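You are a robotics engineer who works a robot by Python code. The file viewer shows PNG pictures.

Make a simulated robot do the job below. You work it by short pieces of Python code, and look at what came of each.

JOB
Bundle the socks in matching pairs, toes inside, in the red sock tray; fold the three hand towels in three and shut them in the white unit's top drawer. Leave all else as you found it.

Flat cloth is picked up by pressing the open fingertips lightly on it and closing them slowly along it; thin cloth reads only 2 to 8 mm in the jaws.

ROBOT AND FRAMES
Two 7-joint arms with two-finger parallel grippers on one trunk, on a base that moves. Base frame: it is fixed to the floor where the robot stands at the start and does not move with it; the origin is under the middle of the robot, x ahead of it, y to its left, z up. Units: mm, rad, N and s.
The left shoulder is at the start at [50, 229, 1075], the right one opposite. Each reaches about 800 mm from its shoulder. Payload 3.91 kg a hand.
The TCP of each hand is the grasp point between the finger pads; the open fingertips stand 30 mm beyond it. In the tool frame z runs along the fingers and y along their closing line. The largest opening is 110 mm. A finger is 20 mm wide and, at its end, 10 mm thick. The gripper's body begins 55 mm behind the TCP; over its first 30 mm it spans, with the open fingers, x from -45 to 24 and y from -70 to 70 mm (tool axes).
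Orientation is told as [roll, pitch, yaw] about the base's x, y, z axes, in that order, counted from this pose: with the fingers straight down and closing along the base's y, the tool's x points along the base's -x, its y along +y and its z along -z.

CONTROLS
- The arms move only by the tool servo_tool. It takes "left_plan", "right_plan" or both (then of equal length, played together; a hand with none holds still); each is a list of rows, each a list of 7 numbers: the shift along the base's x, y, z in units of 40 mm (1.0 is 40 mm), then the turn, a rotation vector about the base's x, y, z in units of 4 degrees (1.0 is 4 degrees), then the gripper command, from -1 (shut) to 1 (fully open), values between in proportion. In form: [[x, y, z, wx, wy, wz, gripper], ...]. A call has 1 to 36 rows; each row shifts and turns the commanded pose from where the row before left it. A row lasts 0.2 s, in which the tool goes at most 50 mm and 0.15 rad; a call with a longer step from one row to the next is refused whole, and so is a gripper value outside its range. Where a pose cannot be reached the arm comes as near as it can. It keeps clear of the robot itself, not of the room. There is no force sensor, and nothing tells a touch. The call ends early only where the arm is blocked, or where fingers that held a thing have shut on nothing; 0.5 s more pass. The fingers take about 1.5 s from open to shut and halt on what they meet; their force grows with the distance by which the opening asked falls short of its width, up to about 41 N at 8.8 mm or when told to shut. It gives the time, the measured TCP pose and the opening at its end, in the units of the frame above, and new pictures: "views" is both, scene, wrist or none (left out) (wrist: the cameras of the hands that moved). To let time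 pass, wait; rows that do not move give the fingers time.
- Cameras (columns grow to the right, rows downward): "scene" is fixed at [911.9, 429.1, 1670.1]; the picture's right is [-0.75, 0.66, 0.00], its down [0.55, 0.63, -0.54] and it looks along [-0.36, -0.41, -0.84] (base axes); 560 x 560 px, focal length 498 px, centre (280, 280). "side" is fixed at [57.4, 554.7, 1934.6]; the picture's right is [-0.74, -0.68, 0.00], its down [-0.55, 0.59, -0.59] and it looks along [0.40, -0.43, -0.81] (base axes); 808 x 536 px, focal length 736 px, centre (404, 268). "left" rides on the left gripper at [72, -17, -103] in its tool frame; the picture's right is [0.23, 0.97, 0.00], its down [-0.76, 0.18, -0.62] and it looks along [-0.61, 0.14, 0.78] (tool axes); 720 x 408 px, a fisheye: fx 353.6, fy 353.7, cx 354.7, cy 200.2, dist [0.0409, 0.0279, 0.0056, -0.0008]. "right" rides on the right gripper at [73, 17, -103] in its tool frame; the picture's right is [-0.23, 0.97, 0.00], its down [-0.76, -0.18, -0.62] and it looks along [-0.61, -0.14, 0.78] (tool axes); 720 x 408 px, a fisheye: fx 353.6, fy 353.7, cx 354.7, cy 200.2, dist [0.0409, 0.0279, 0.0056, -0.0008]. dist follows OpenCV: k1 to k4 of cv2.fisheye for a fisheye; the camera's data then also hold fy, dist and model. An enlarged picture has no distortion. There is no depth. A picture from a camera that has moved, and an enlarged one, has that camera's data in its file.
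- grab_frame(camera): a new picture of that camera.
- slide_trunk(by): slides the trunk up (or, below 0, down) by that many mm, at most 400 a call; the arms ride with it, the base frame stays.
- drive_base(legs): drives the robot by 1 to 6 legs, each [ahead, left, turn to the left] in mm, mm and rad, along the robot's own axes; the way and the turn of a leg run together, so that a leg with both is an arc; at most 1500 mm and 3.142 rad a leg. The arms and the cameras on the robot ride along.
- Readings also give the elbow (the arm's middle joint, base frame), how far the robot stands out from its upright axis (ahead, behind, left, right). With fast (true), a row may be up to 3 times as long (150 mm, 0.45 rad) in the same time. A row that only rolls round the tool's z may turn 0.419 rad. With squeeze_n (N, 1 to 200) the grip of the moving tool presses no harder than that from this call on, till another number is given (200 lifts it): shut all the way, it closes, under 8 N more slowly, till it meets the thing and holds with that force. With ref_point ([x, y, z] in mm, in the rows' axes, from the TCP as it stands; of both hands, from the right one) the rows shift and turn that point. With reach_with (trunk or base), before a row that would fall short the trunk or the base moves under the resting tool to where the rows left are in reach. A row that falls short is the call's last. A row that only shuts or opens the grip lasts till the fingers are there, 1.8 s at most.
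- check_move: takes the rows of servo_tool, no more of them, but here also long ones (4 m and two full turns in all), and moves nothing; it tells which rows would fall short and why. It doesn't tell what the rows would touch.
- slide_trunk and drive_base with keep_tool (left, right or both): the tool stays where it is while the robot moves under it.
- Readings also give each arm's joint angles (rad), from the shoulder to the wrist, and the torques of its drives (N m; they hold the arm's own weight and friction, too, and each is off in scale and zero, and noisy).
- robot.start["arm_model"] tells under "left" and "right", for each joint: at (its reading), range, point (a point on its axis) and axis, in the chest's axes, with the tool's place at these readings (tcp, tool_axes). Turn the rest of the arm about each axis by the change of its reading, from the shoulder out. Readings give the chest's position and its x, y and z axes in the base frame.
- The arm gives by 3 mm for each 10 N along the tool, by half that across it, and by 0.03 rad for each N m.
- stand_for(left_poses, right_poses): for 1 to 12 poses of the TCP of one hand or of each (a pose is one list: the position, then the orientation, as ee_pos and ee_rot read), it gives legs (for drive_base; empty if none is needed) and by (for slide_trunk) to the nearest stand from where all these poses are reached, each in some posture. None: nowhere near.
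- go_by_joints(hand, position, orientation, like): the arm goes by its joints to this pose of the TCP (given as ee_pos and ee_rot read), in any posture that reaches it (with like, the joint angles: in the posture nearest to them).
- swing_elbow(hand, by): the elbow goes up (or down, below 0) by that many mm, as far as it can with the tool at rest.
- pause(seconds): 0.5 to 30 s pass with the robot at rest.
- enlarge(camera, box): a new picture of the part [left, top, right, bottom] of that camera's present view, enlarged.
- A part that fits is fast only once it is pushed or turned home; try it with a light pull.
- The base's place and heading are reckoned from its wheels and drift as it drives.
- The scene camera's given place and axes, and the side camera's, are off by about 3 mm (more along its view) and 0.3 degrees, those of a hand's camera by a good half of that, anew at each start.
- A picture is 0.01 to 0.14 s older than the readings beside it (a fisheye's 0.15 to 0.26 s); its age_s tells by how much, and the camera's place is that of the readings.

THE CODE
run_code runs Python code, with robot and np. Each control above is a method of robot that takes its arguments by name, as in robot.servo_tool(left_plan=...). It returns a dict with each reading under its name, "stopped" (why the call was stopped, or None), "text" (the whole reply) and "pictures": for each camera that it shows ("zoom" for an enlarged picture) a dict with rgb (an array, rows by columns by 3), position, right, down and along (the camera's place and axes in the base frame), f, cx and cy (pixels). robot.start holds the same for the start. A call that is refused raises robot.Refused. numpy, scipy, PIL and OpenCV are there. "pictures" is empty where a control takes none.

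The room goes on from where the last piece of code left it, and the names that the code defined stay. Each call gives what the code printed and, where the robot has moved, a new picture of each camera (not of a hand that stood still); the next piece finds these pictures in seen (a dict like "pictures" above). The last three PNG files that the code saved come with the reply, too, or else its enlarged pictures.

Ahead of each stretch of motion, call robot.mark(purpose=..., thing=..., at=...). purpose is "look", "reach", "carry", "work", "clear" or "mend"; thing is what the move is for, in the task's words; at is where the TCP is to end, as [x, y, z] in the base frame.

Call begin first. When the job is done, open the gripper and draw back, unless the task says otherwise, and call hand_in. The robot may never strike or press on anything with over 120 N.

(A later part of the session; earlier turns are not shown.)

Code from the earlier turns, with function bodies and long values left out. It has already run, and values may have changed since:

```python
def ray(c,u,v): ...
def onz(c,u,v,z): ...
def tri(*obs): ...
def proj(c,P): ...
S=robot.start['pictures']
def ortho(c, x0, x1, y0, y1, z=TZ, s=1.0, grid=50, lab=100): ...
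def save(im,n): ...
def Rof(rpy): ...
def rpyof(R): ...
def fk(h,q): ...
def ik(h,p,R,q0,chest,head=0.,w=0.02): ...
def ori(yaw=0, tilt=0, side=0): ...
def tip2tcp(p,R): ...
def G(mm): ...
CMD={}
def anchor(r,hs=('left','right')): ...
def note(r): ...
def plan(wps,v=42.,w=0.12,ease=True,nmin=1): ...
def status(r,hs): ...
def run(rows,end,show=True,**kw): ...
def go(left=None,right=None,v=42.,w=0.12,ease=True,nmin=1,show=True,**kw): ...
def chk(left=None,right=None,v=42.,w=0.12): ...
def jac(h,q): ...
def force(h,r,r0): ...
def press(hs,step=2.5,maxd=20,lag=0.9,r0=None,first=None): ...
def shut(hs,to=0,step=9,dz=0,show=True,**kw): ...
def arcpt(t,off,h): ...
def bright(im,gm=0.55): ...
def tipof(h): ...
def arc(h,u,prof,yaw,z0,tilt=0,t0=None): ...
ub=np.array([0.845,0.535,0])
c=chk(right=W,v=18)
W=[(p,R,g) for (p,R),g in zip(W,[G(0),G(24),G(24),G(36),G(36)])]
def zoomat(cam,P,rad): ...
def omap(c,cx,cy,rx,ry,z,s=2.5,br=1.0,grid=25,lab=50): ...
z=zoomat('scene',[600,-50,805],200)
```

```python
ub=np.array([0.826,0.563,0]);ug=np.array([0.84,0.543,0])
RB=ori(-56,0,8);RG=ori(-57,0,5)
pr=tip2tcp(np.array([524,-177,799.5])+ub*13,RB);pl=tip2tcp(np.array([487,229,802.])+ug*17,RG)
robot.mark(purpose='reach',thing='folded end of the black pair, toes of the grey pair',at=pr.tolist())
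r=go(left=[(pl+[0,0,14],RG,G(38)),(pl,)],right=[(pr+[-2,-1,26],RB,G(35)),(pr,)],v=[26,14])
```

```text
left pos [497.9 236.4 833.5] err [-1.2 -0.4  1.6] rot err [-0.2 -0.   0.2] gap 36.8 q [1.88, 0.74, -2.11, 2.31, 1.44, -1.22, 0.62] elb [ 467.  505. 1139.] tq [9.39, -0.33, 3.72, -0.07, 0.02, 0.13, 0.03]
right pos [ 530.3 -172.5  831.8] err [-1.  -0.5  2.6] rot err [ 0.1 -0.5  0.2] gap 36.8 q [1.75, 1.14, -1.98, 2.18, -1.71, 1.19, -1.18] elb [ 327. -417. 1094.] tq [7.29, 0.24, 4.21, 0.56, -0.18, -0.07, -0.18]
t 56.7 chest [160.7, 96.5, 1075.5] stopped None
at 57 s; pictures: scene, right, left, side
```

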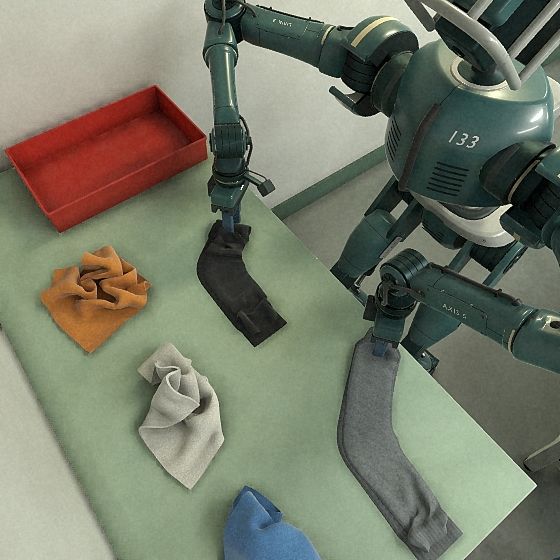

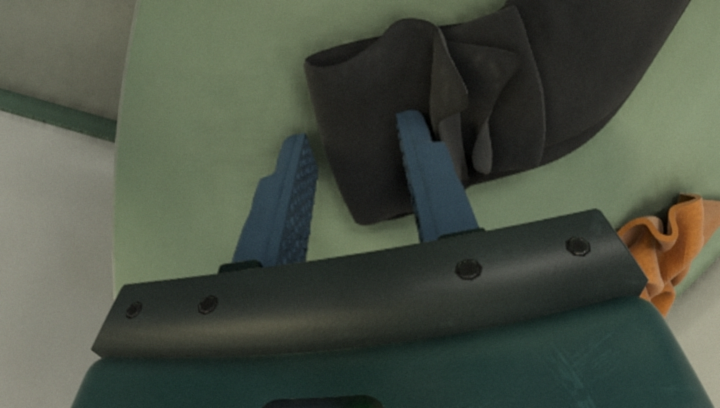

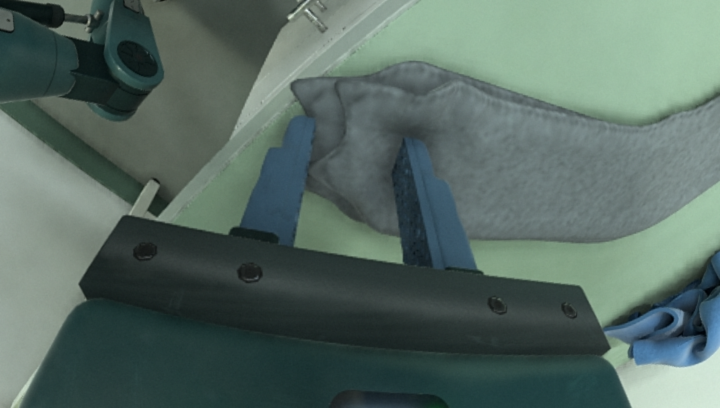

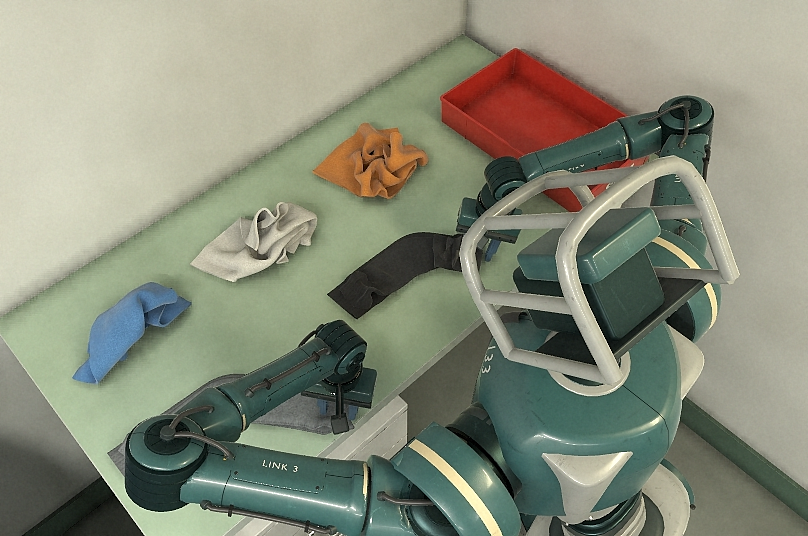

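```python
a=CMD['left'][0];b=CMD['right'][0]
r=go(left=[(a+ug*14+[0,0,-1.5],None,G(0)),(None,None,G(0))],right=[(b+ub*12+[0,0,-1],None,G(0)),(None,None,G(0))],v=2.6,ease=False)
z=robot.enlarge(camera='right', box=[220,0,500,240])['pictures']['zoom'];save(bright(z['rgb']),'a')
z=robot.enlarge(camera='left', box=[220,0,500,240])['pictures']['zoom'];save(z['rgb'],'b')
```

```text
left pos [509.4 244.1 833.4] err [-1.4 -0.3  3. ] rot err [-0.4 -0.2  0.1] gap 2.8 q [1.88, 0.77, -2.12, 2.29, 1.45, -1.22, 0.56] elb [ 462.  512. 1137.] tq [8.44, -0.87, 2.85, -0.67, -0.05, -0.02, 0.02]
right pos [ 540.  -166.1  832.9] err [-1.2 -0.8  4.7] rot err [ 0.2 -0.3  0. ] gap 6.8 q [1.74, 1.1, -1.97, 2.14, -1.69, 1.19, -1.17] elb [ 339. -411. 1095.] tq [6.87, 0.17, 3.07, 0.26, -0.11, -0.05, -0.07]
t 62.9 chest [160.2, 96.3, 1075.2] stopped None
at 63 s; pictures: scene, right, left, side, a.png, b.png
```

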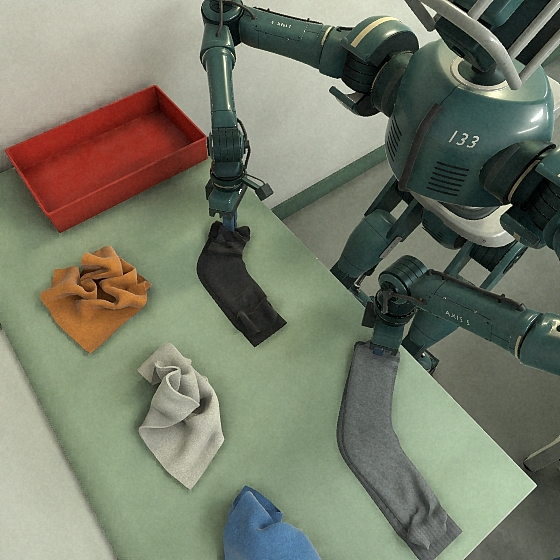

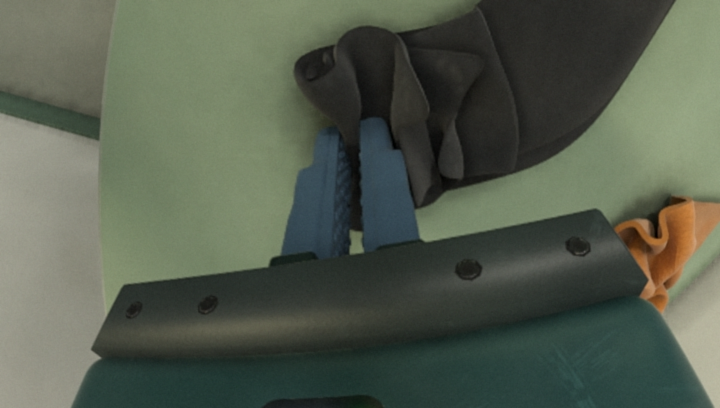

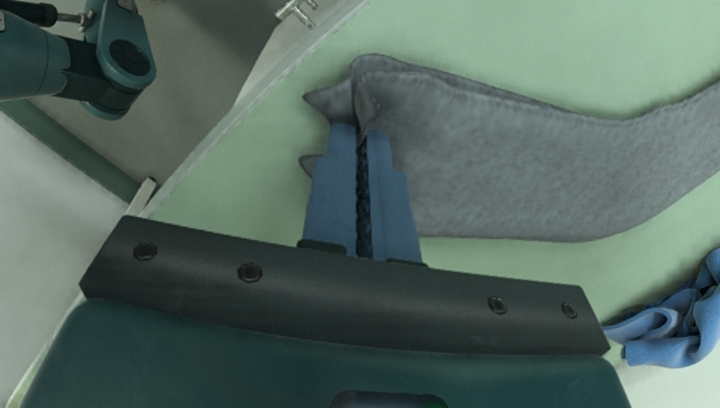

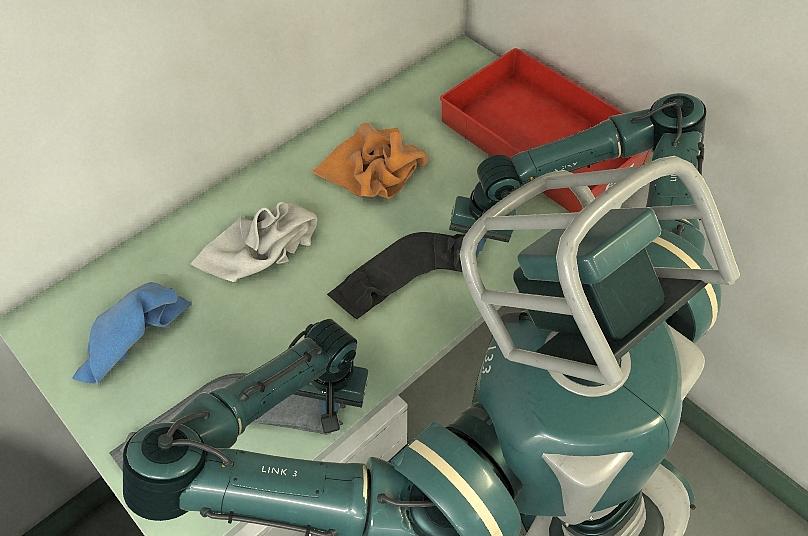

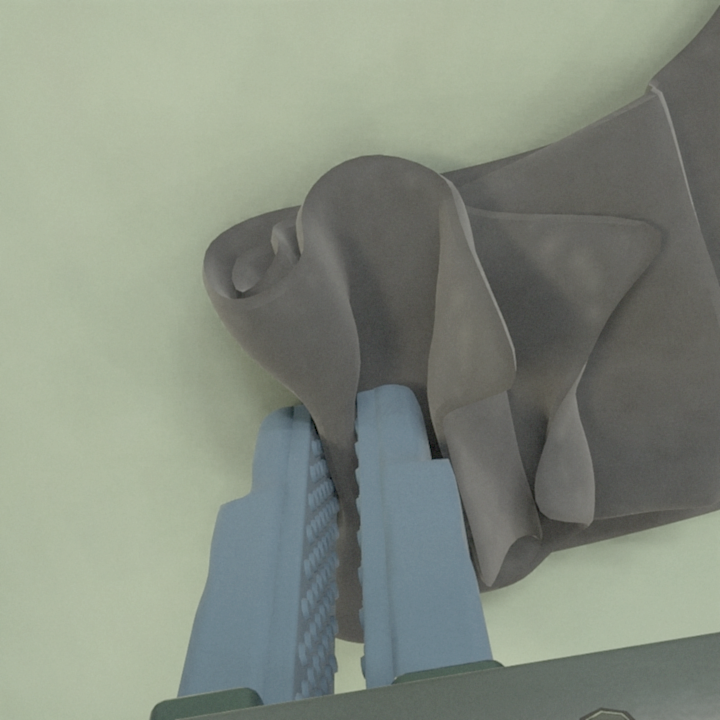

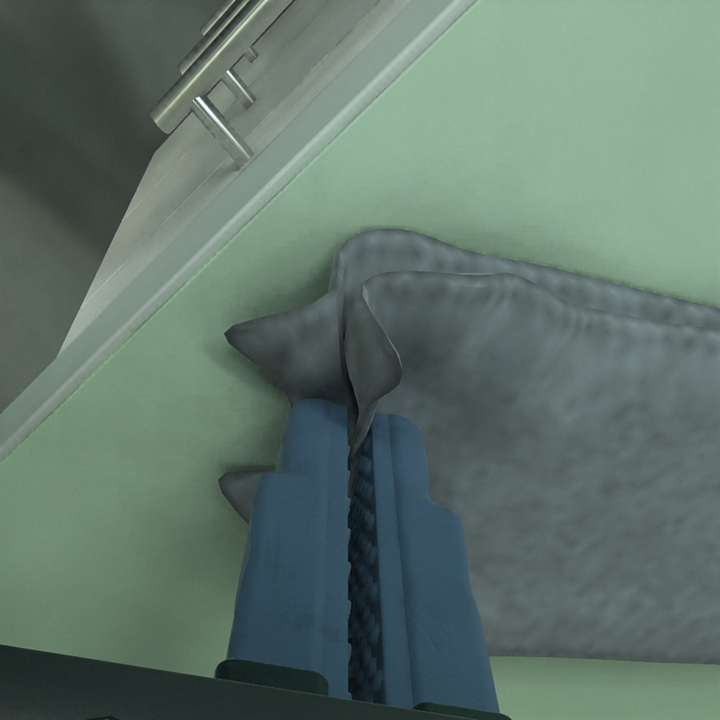

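```python
WL=arc('left',ug,[(9,32,2),(33,55,-5),(64,60,-15),(97,45,-26),(117,18,-35)],-57,803)
def flip(h,pe,prof,yaw0,yaw1,z0):
    t0=tipof(h);o=[]
    for f,hh,sd,tl in prof:
        R=ori(yaw0+(yaw1-yaw0)*f,tl,sd);p=np.r_[t0[:2]+(np.array(pe)-t0[:2])*f,z0+hh];o.append((tip2tcp(p,R),R))
    return o
WR=flip('right',(630,-42),[(.07,40,4,5),(.26,68,-4,12),(.53,76,-14,14),(.82,58,-26,8),(1,28,-35,0)],-56,-3,798)
c=chk(left=WL,right=WR,v=20)
robot.mark(purpose='work',thing='sock pairs',at=WR[-1][0].tolist())
if 'every row' in c['text']:
    r=go(left=WL,right=WR,v=20)
    z=robot.enlarge(camera='right', box=[150,0,570,280])['pictures']['zoom'];save(bright(z['rgb']),'a')
    z=robot.enlarge(camera='left', box=[170,0,550,260])['pictures']['zoom'];save(z['rgb'],'b')
```

```text
13 rows: every row is in reach
left pos [624.2 318.4 846. ] err [-1.6 -0.3  0.4] rot err [-0.  -0.4 -0.2] gap 2.8 q [1.65, 0.81, -1.94, 1.36, 2.25, -1.55, -0.51] elb [ 464.  519. 1087.] tq [14.59, -0.54, 5.42, -0.93, 0.47, -0.16, 0.08]
right pos [630.3 -25.3 851.5] err [-0.6 -0.5  0.9] rot err [ 0.1 -0.1  0. ] gap 6.0 q [1.72, 0.1, -2.0, 1.39, -1.54, 1.76, -1.91] elb [ 505. -166. 1114.] tq [14.79, 1.98, 5.24, -0.59, -0.31, 0.5, -0.14]
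t 66.0 chest [161.2, 96.2, 1075.7] stopped None
at 66 s; pictures: scene, right, left, side, a.png, b.png
```

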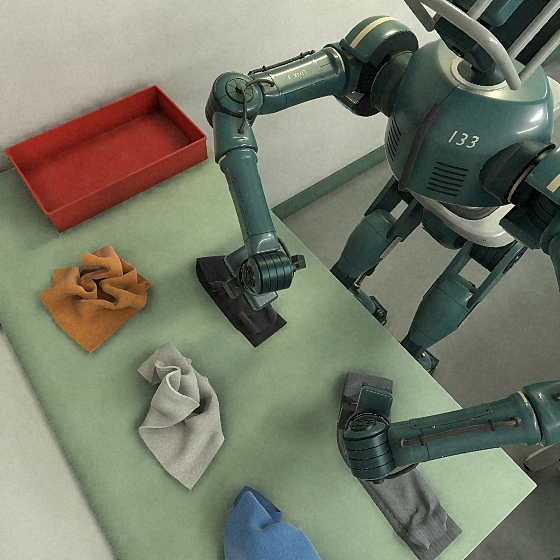

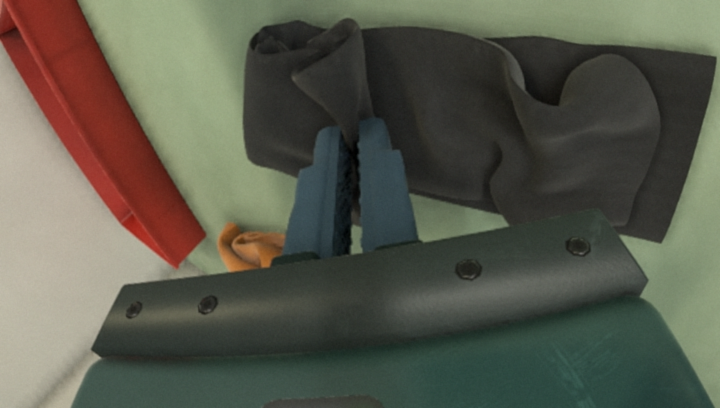

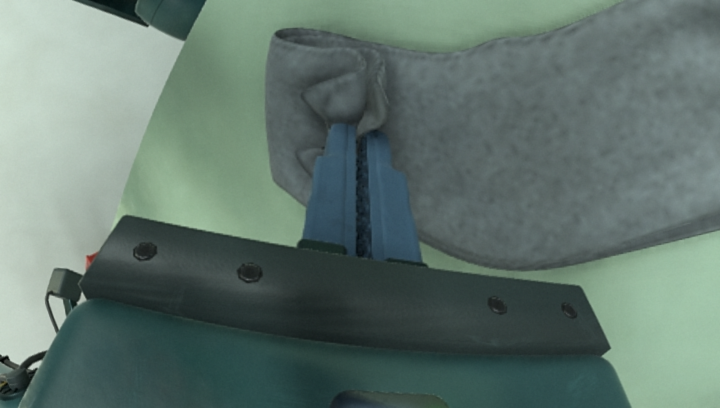

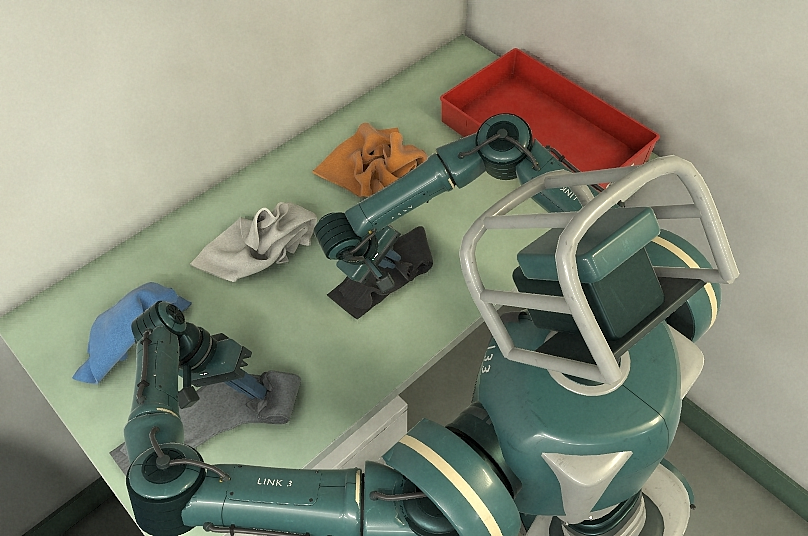

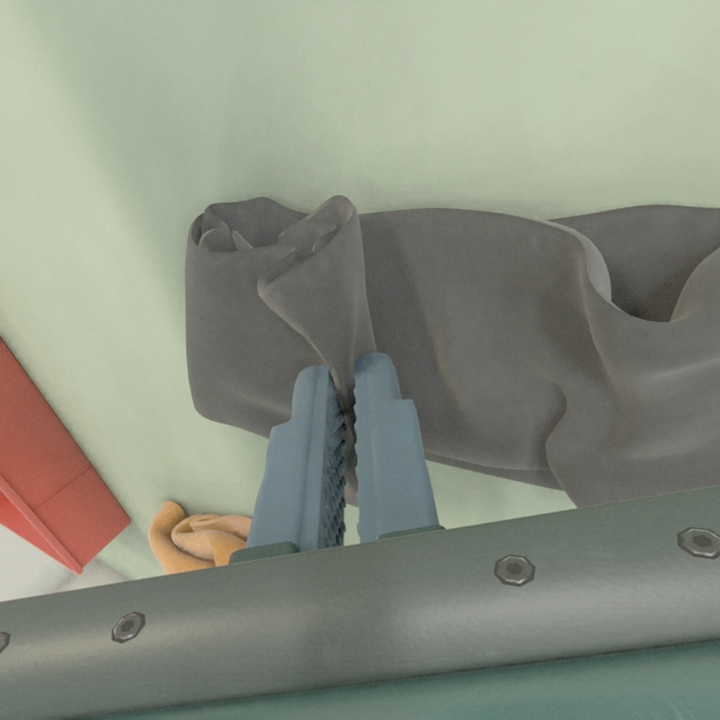

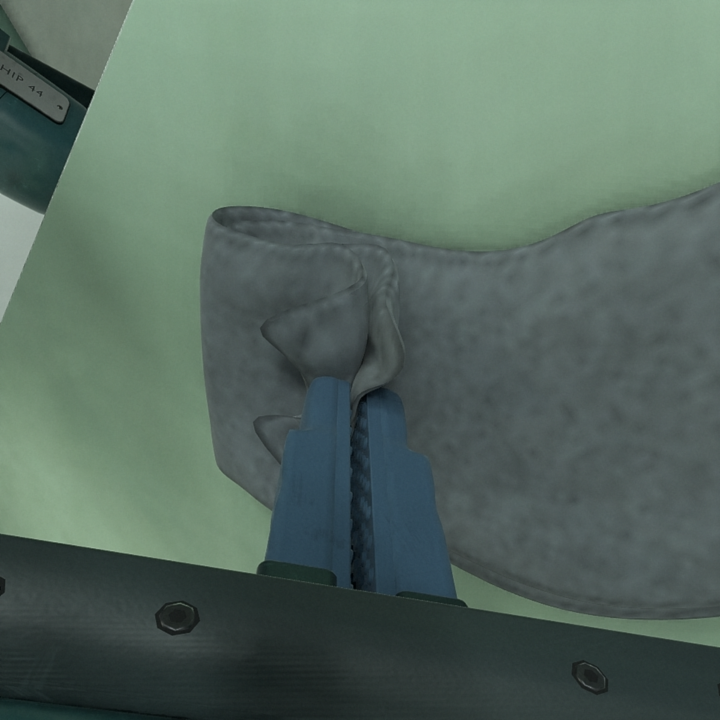

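```python
ub=np.array([0.05,0.999,0])
robot.mark(purpose='clear',thing='sock pairs',at=[630,-105,895])
WL=arc('left',ug,[(2,17,-35),(8,22,-35),(30,27,-35),(26,62,-22),(-42,66,5)],-57,803)
WR=arc('right',ub,[(4,24,-35),(10,27,-35),(32,30,-35),(28,70,-22),(-48,74,5)],-3,798)
gs=[G(0),G(22),G(22),G(36),G(37)]
WL=[(p,R,g) for (p,R),g in zip(WL,gs)];WR=[(p,R,g) for (p,R),g in zip(WR,[G(0),G(24),G(24),G(40),G(42)])]
r=go(left=WL,right=WR,v=[6,3,14,30,30])
z=zoomat('scene',[630,-20,805],170)
save(omap(z,630,-20,110,150,812,br=.55),'a')
save(omap(seen['right'],630,-20,110,150,808,br=.55),'b')
save(omap(seen['left'],640,380,130,180,809),'c')
```

```text
left pos [571.8 284.8 899.5] err [-2.  -0.3  0.6] rot err [-0.3 -0.2 -0.2] gap 35.6 q [2.01, 0.89, -2.04, 2.11, 1.66, -1.34, 0.21] elb [ 429.  540. 1157.] tq [11.3, -1.54, 5.27, -1.51, -0.19, -0.08, 0.05]
right pos [627.2 -92.9 902.6] err [-0.3 -0.3  0.7] rot err [ 0.1 -0.   0. ] gap 42.4 q [1.73, 0.72, -1.73, 1.72, -1.41, 1.42, -2.17] elb [ 431. -338. 1111.] tq [13.91, 0.27, 6.32, -0.1, -0.05, 0.09, -0.01]
t 69.3 chest [161.3, 96.2, 1075.3] stopped None
at 69 s; pictures: scene, right, left, side, a.png, b.png, c.png
```

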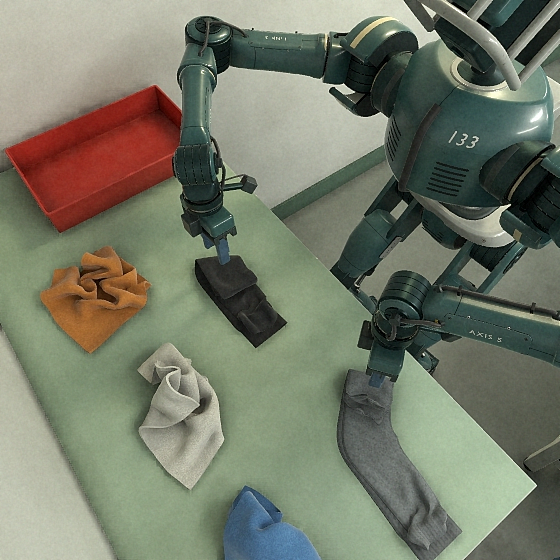

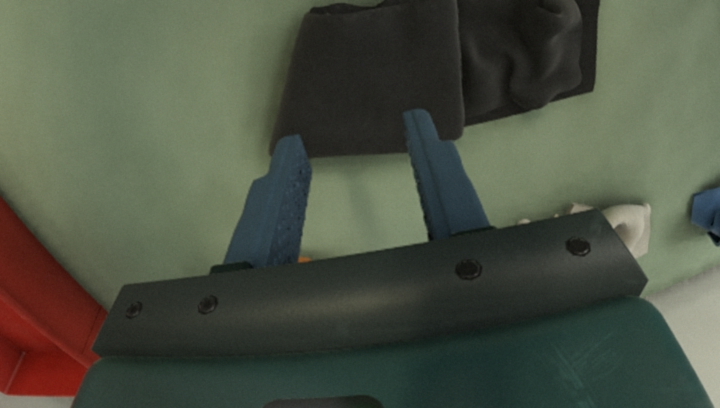

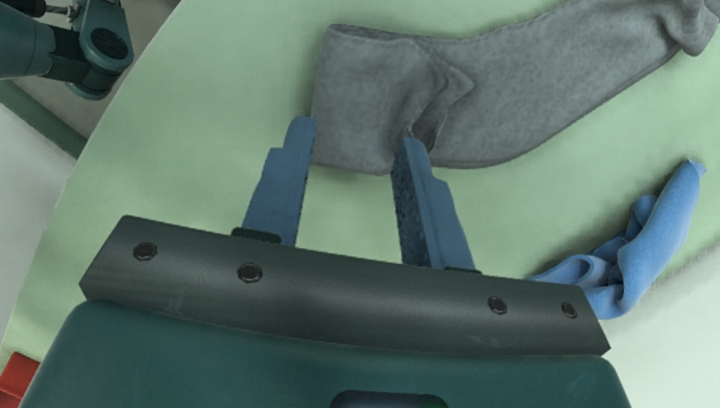

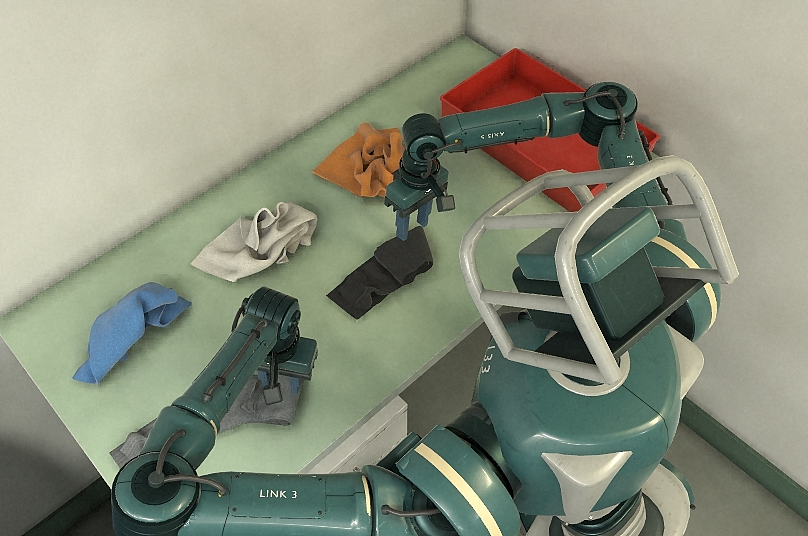

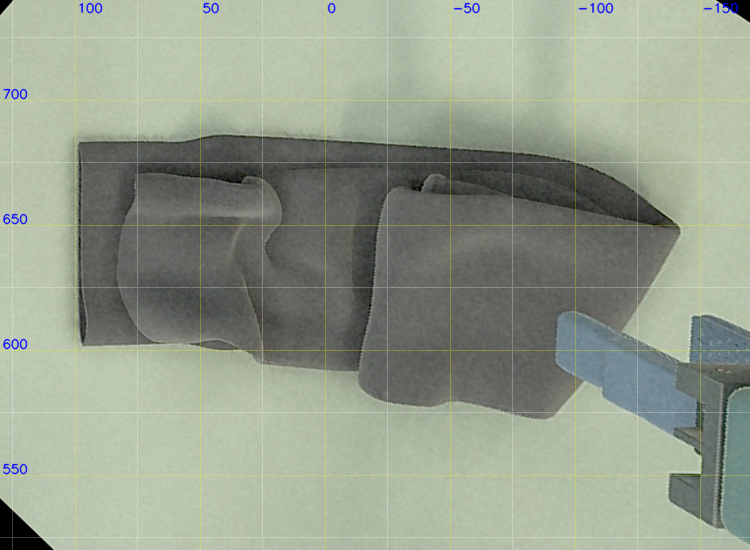

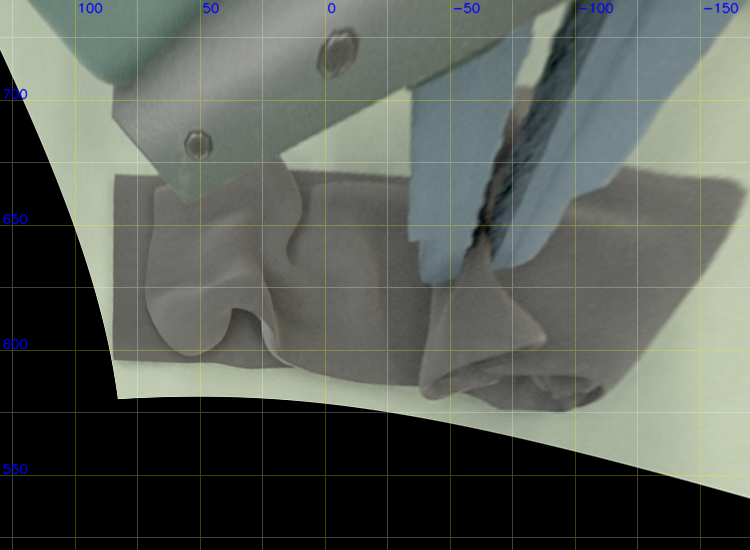

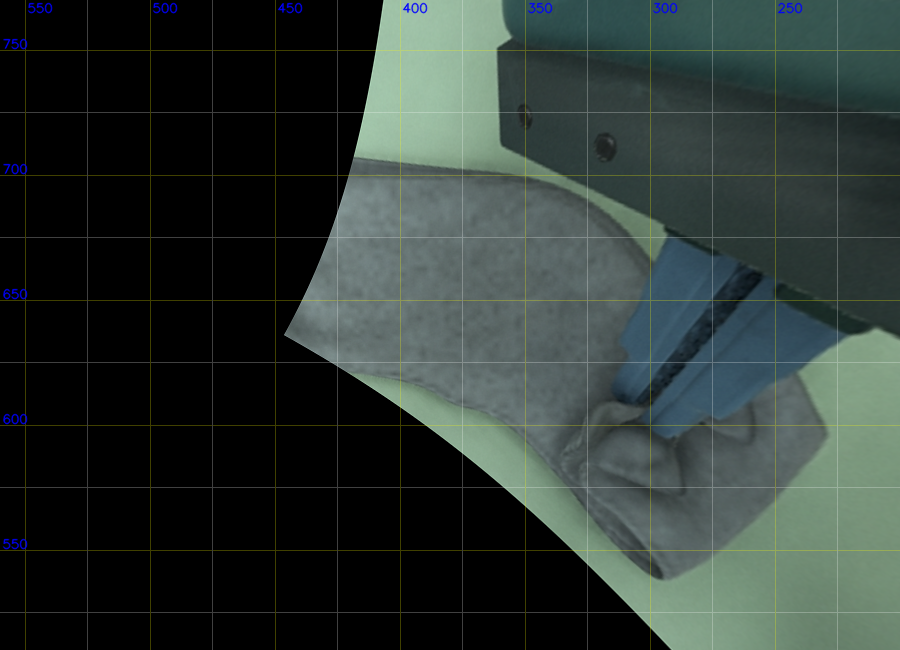

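```python
save(omap(seen['right'],630,-20,110,150,808,br=.55),'b')
save(omap(seen['left'],640,380,130,180,809),'c')
z=zoomat('scene',[640,400,805],200)
save(omap(z,640,400,130,180,809),'a')
```

```text
at 69 s; pictures: b.png, c.png, a.png
```

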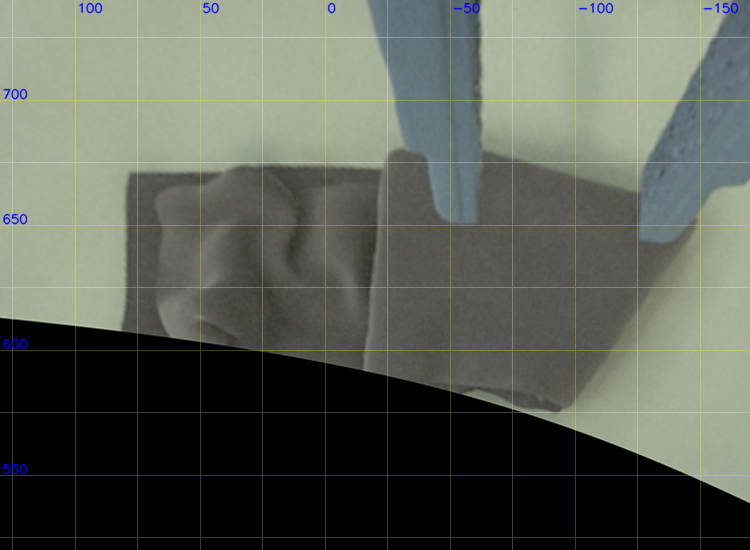

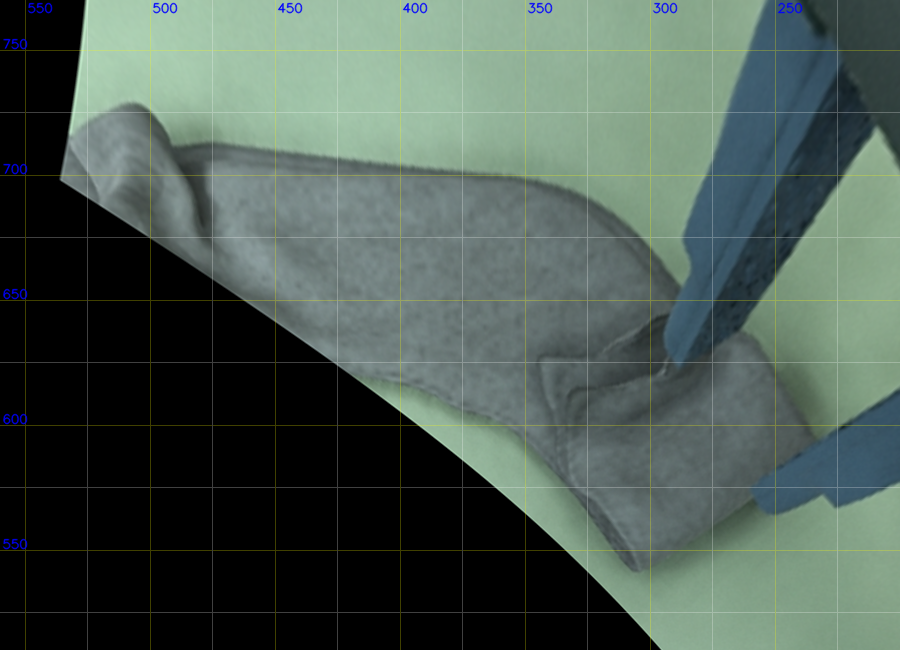

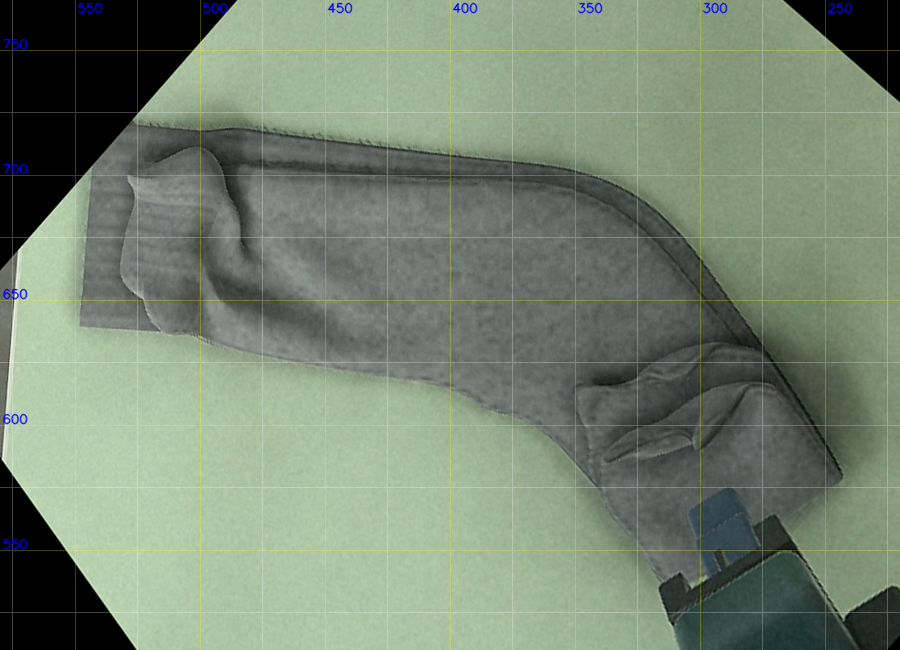

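```python
ub=np.array([0.42,0.906,0]);ug=np.array([0.83,0.558,0])
RB=ori(-25,0,10);RG=ori(-56,0,8)
pr=tip2tcp(np.array([619,-127,801.])+ub*16,RB);pl=tip2tcp(np.array([563,272,803.5])+ug*14,RG)
robot.mark(purpose='reach',thing='folded ends of the sock pairs',at=pr.tolist())
r=go(left=[(pl+[-2,-1,28],RG,G(37)),(pl,)],right=[(pr+[-1,-2,34],RB,G(42)),(pr,)],v=[26,14])
```

```text
left pos [569.8 276.8 835.4] err [-1.4 -0.7  2.2] rot err [-0.1 -0.3  0.1] gap 35.6 q [1.91, 0.81, -2.15, 2.12, 1.46, -1.22, 0.37] elb [ 452.  523. 1140.] tq [9.51, -1.49, 3.78, -0.98, -0.23, 0.25, 0.06]
right pos [ 622.9 -117.8  832. ] err [-0.6 -0.6  1.5] rot err [ 0.2 -0.1  0.2] gap 42.4 q [1.61, 0.83, -1.8, 1.78, -1.54, 1.19, -1.83] elb [ 409. -364. 1080.] tq [11.72, 1.42, 6.32, 0.3, -0.12, -0.08, -0.08]
t 71.2 chest [160.8, 96.0, 1075.8] stopped None
at 71 s; pictures: scene, right, left, side
```

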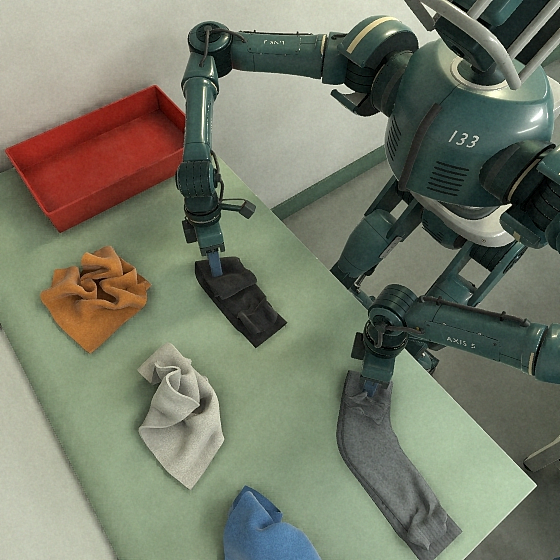

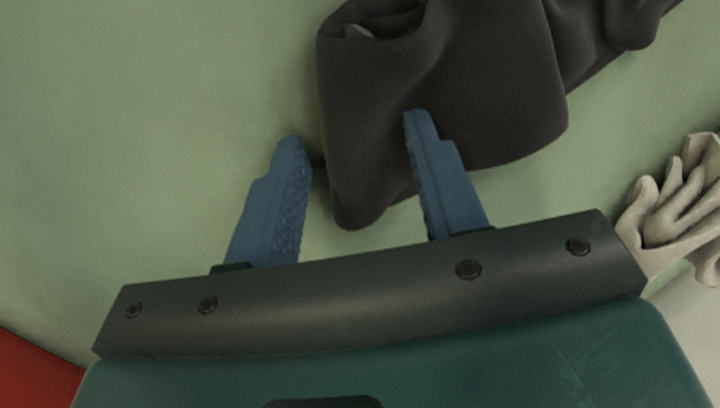

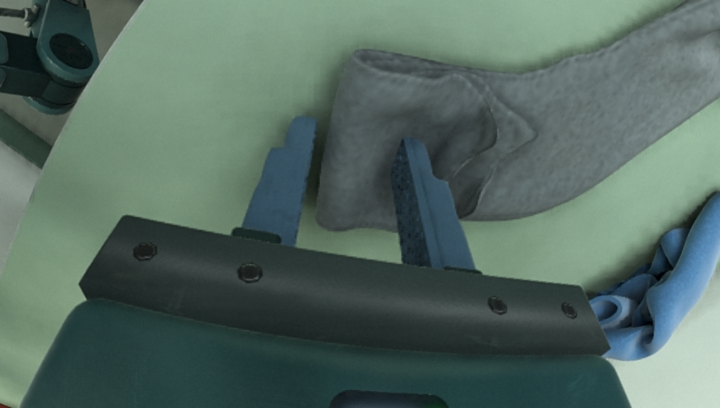

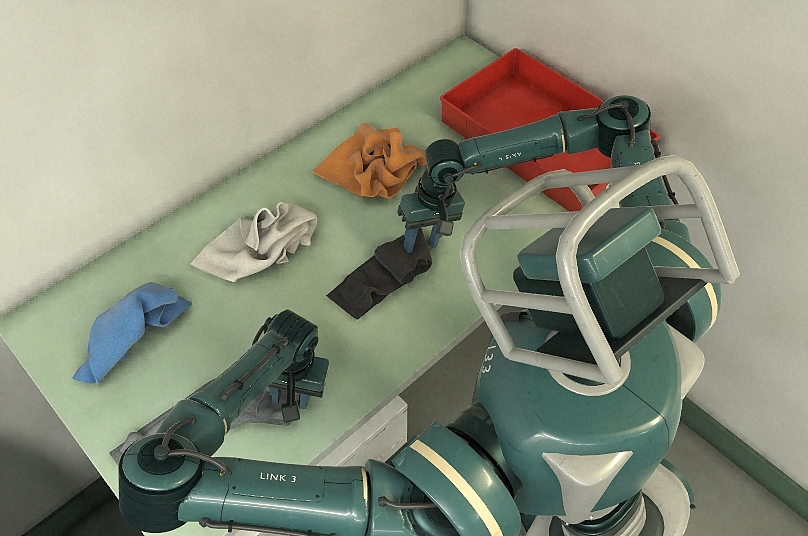

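```python
a=CMD['left'][0];b=CMD['right'][0]
r=go(left=[(a+ug*12+[0,0,-1],None,G(0)),(None,None,G(0))],right=[(b+ub*13+[0,0,-1],None,G(0)),(None,None,G(0))],v=2.4,ease=False)
z=robot.enlarge(camera='right', box=[200,0,560,260])['pictures']['zoom'];save(bright(z['rgb']),'a')
```

```text
left pos [580.  282.8 836.4] err [-1.1 -1.4  4.2] rot err [ 0.  -0.2  0. ] gap 6.8 q [1.9, 0.82, -2.15, 2.08, 1.47, -1.22, 0.32] elb [ 451.  525. 1139.] tq [8.51, -1.06, 2.83, -1.1, -0.13, 0.14, -0.01]
right pos [ 628.8 -106.8  832.7] err [-0.2 -1.4  3.2] rot err [ 0.3 -0.6 -0. ] gap 8.2 q [1.61, 0.8, -1.8, 1.76, -1.55, 1.19, -1.81] elb [ 417. -356. 1079.] tq [10.72, 0.48, 4.69, 0.74, 0.13, 0.05, -0.11]
t 79.2 chest [160.4, 96.0, 1075.7] stopped None
at 79 s; pictures: scene, right, left, side, a.png
```

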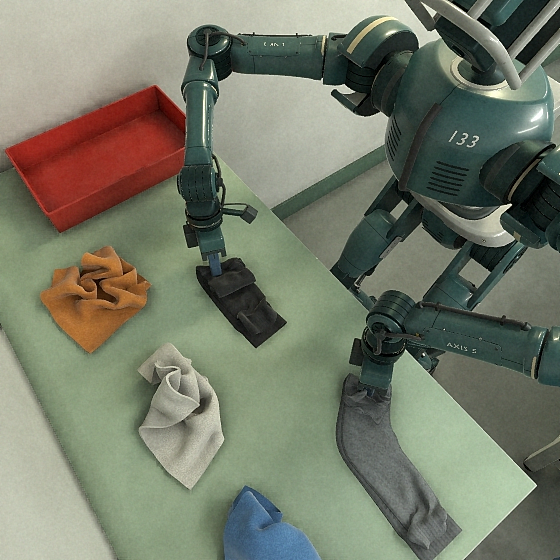

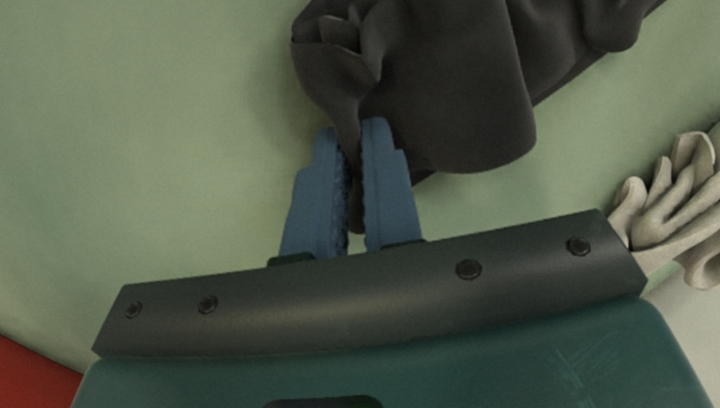

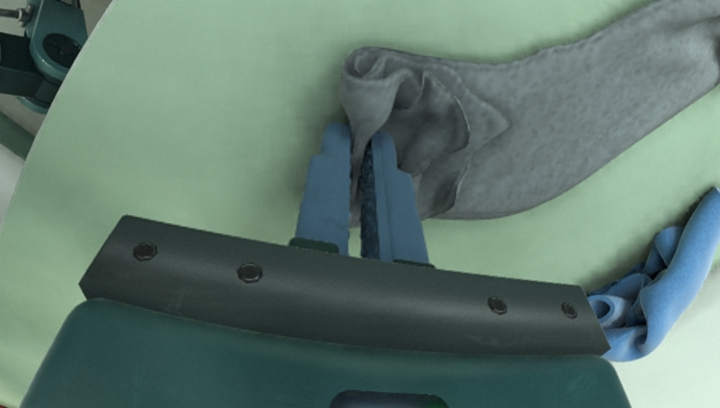

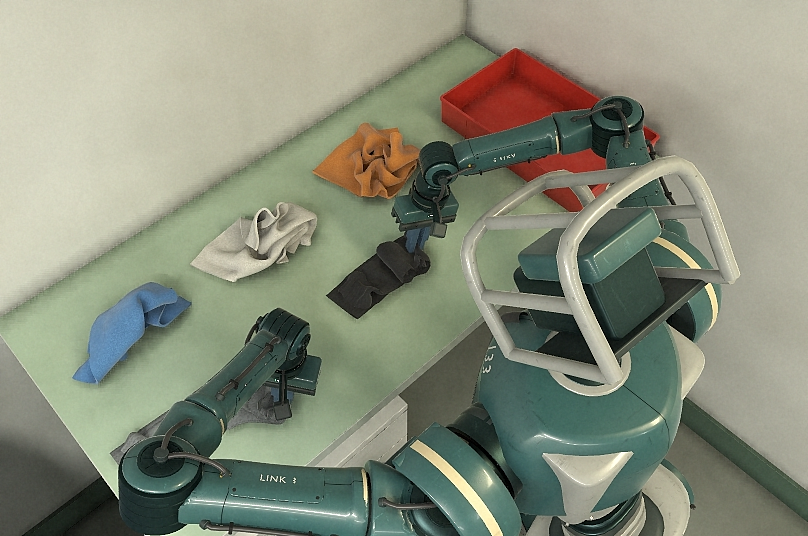

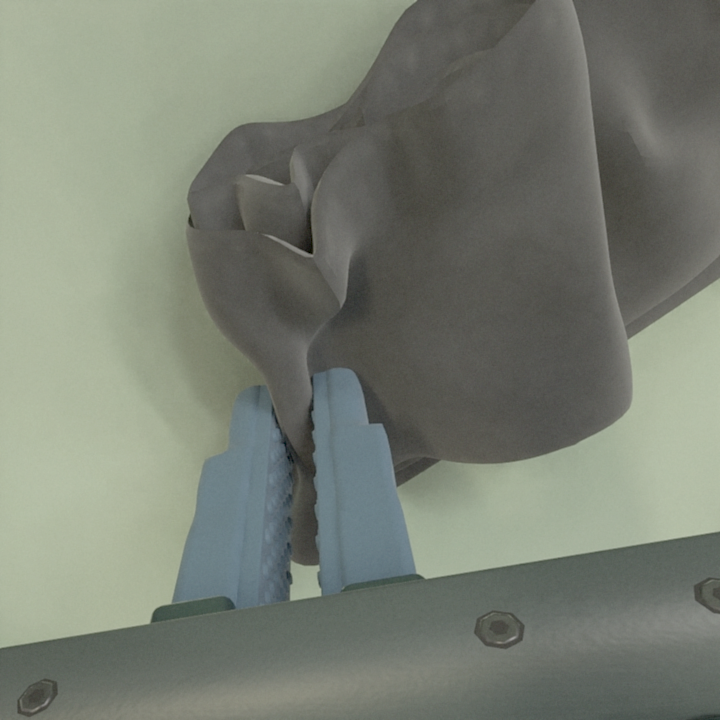

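```python
print(tipof('left'), tipof('right'))
WL=flip('left',(669,403),[(.07,40,4,5),(.26,68,-4,12),(.53,76,-14,14),(.82,58,-26,8),(1,27,-35,0)],-56,-6,803)
WR=flip('right',(637,58),[(.07,42,4,2),(.26,72,-4,5),(.53,82,-14,6),(.82,64,-26,4),(1,35,-35,0)],-25,15,798)
c=chk(left=WL,right=WR,v=20)
robot.mark(purpose='work',thing='sock pairs',at=WR[-1][0].tolist())
if 'every row' in c['text']:
    r=go(left=WL,right=WR,v=20)
    z=robot.enlarge(camera='right', box=[150,0,570,280])['pictures']['zoom'];save(bright(z['rgb']),'a')
    z=robot.enlarge(camera='left', box=[170,0,550,260])['pictures']['zoom'];save(z['rgb'],'b')
```

```text
[584.6 286.5 802.5] [ 631.2 -100.7  800. ]
14 rows: every row is in reach
left pos [669.6 420.1 855.4] err [-1.2 -0.   0.8] rot err [-0.2 -0.3  0.3] gap 6.2 q [1.72, 1.1, -2.0, 1.33, 2.35, -1.26, -0.04] elb [ 394.  581. 1089.] tq [12.55, -1.34, 5.81, -1.08, 0.52, 0.1, 0.08]
right pos [631.6  74.3 858.2] err [-0.9 -0.3  0.6] rot err [0.2 0.1 0.1] gap 7.6 q [1.72, -0.15, -1.97, 1.26, -1.6, 1.75, -2.1] elb [ 503.  -87. 1111.] tq [14.68, 2.62, 5.27, -0.76, -0.44, 0.47, -0.19]
t 82.5 chest [161.2, 96.4, 1075.1] stopped None
at 83 s; pictures: scene, right, left, side, a.png, b.png
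```

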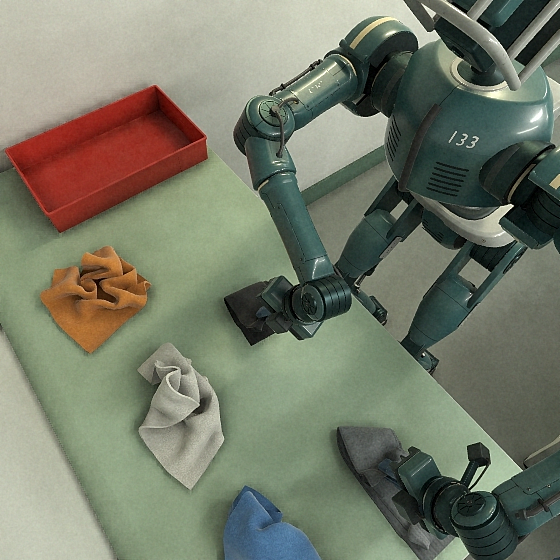

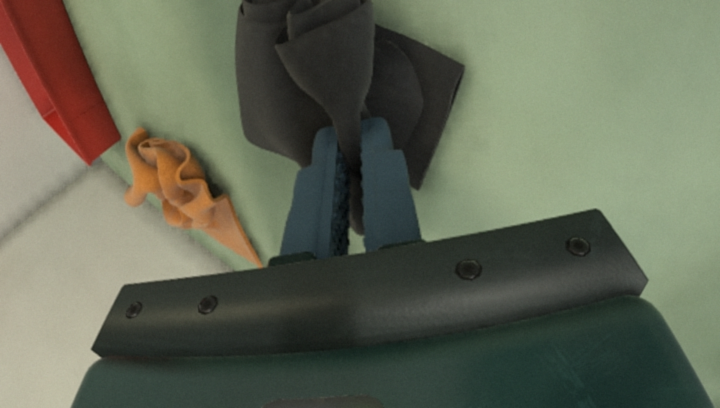

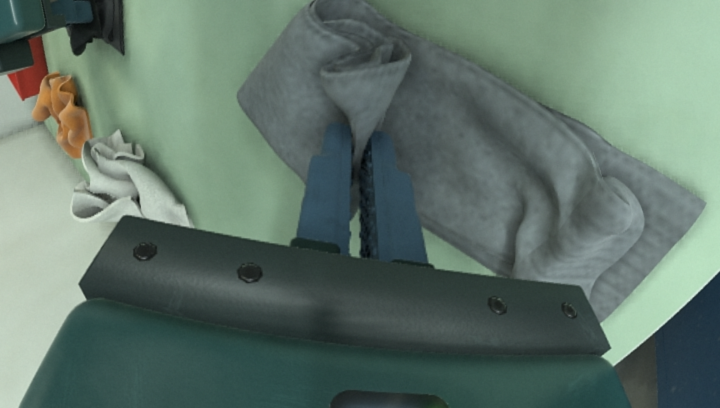

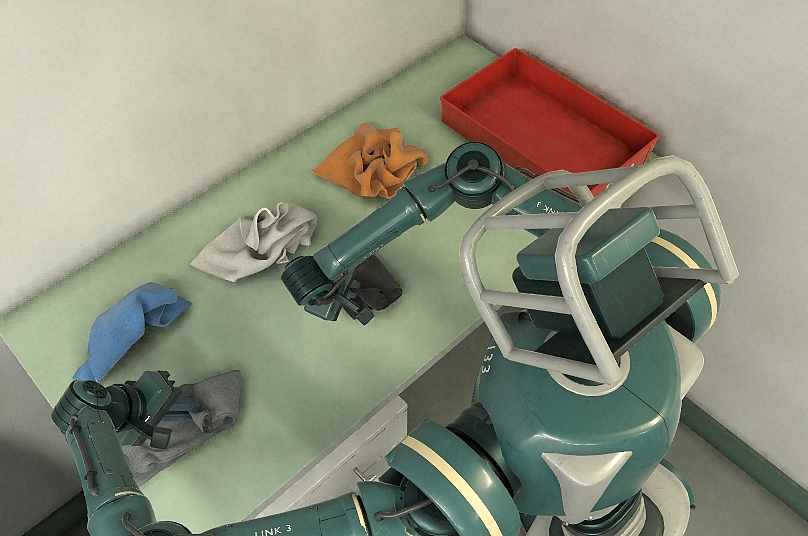

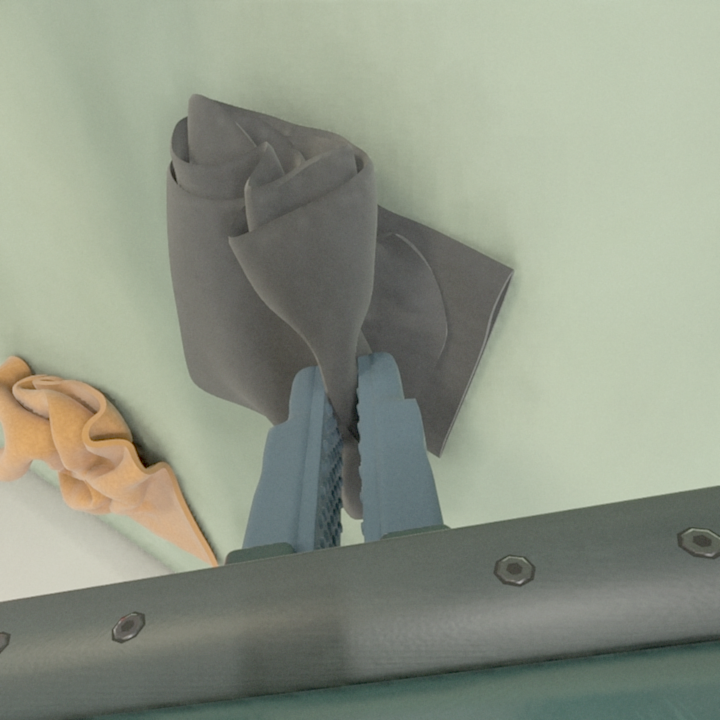

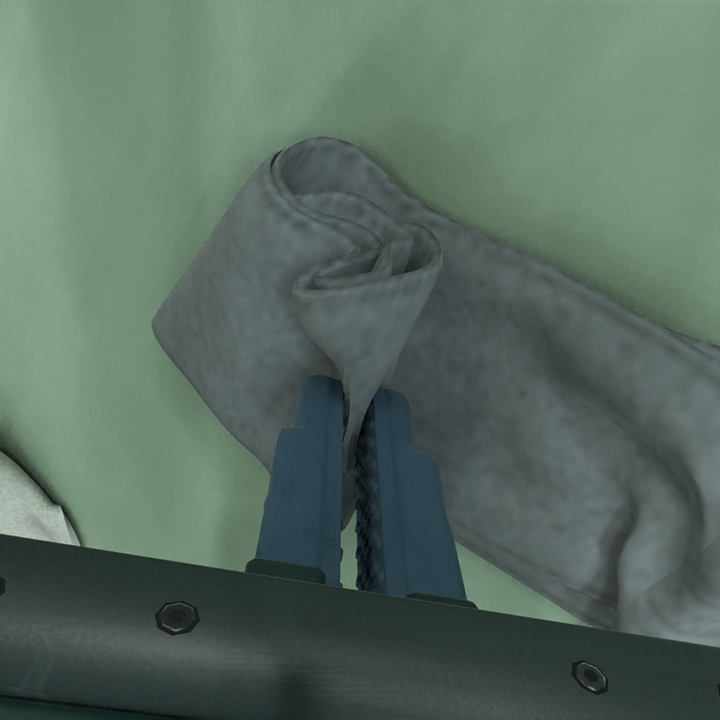

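```python
ub=np.array([-0.1,0.995,0]);ug=np.array([0.11,0.994,0])
robot.mark(purpose='clear',thing='sock pairs',at=[630,40,905])
WL=arc('left',ug,[(4,23,-35),(10,26,-35),(32,29,-35),(28,70,-22),(-52,74,5)],-6,803)
WL[-1]=(tip2tcp([655,352,877],ori(-22,0,6)),ori(-22,0,6))
WR=arc('right',ub,[(4,29,-35),(10,31,-35),(34,35,-35),(28,76,-22),(-15,82,0)],15,798)
WR[-1]=(tip2tcp([645,38,882],ori(-2)),ori(-2))
WL=[(p,R,g) for (p,R),g in zip(WL,[G(0),G(24),G(24),G(40),G(42)])];WR=[(p,R,g) for (p,R),g in zip(WR,[G(0),G(26),G(26),G(60),G(110)])]
r=go(left=WL,right=WR,v=[6,3,14,30,26],views='both')
P=r['pictures']
save(omap(P['right'],640,30,110,150,815,br=.55),'b')
save(omap(P['left'],660,420,110,150,812),'c')
z=zoomat('side',[640,40,815],110);save(bright(z['rgb']),'a')
```

```text
left pos [652.3 348.9 907.1] err [-1.5 -0.2  0.3] rot err [ 0.1 -0.3  0.1] gap 40.2 q [2.05, 0.85, -2.15, 1.75, 1.74, -1.37, 0.47] elb [ 433.  533. 1165.] tq [12.26, -2.46, 5.62, -2.34, -0.06, 0.02, -0.04]
right pos [644.4  38.2 912.1] err [-0.6  0.2  0.1] rot err [ 0.2 -0.1 -0. ] gap 110.0 q [1.71, 0.29, -1.68, 1.47, -1.43, 1.51, -1.99] elb [ 494. -223. 1115.] tq [14.63, 1.5, 6.44, -0.47, -0.06, 0.18, -0.12]
t 86.2 chest [161.2, 96.6, 1074.8] stopped None
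at 86 s; pictures: scene, right, left, side, b.png, c.png, a.png
```

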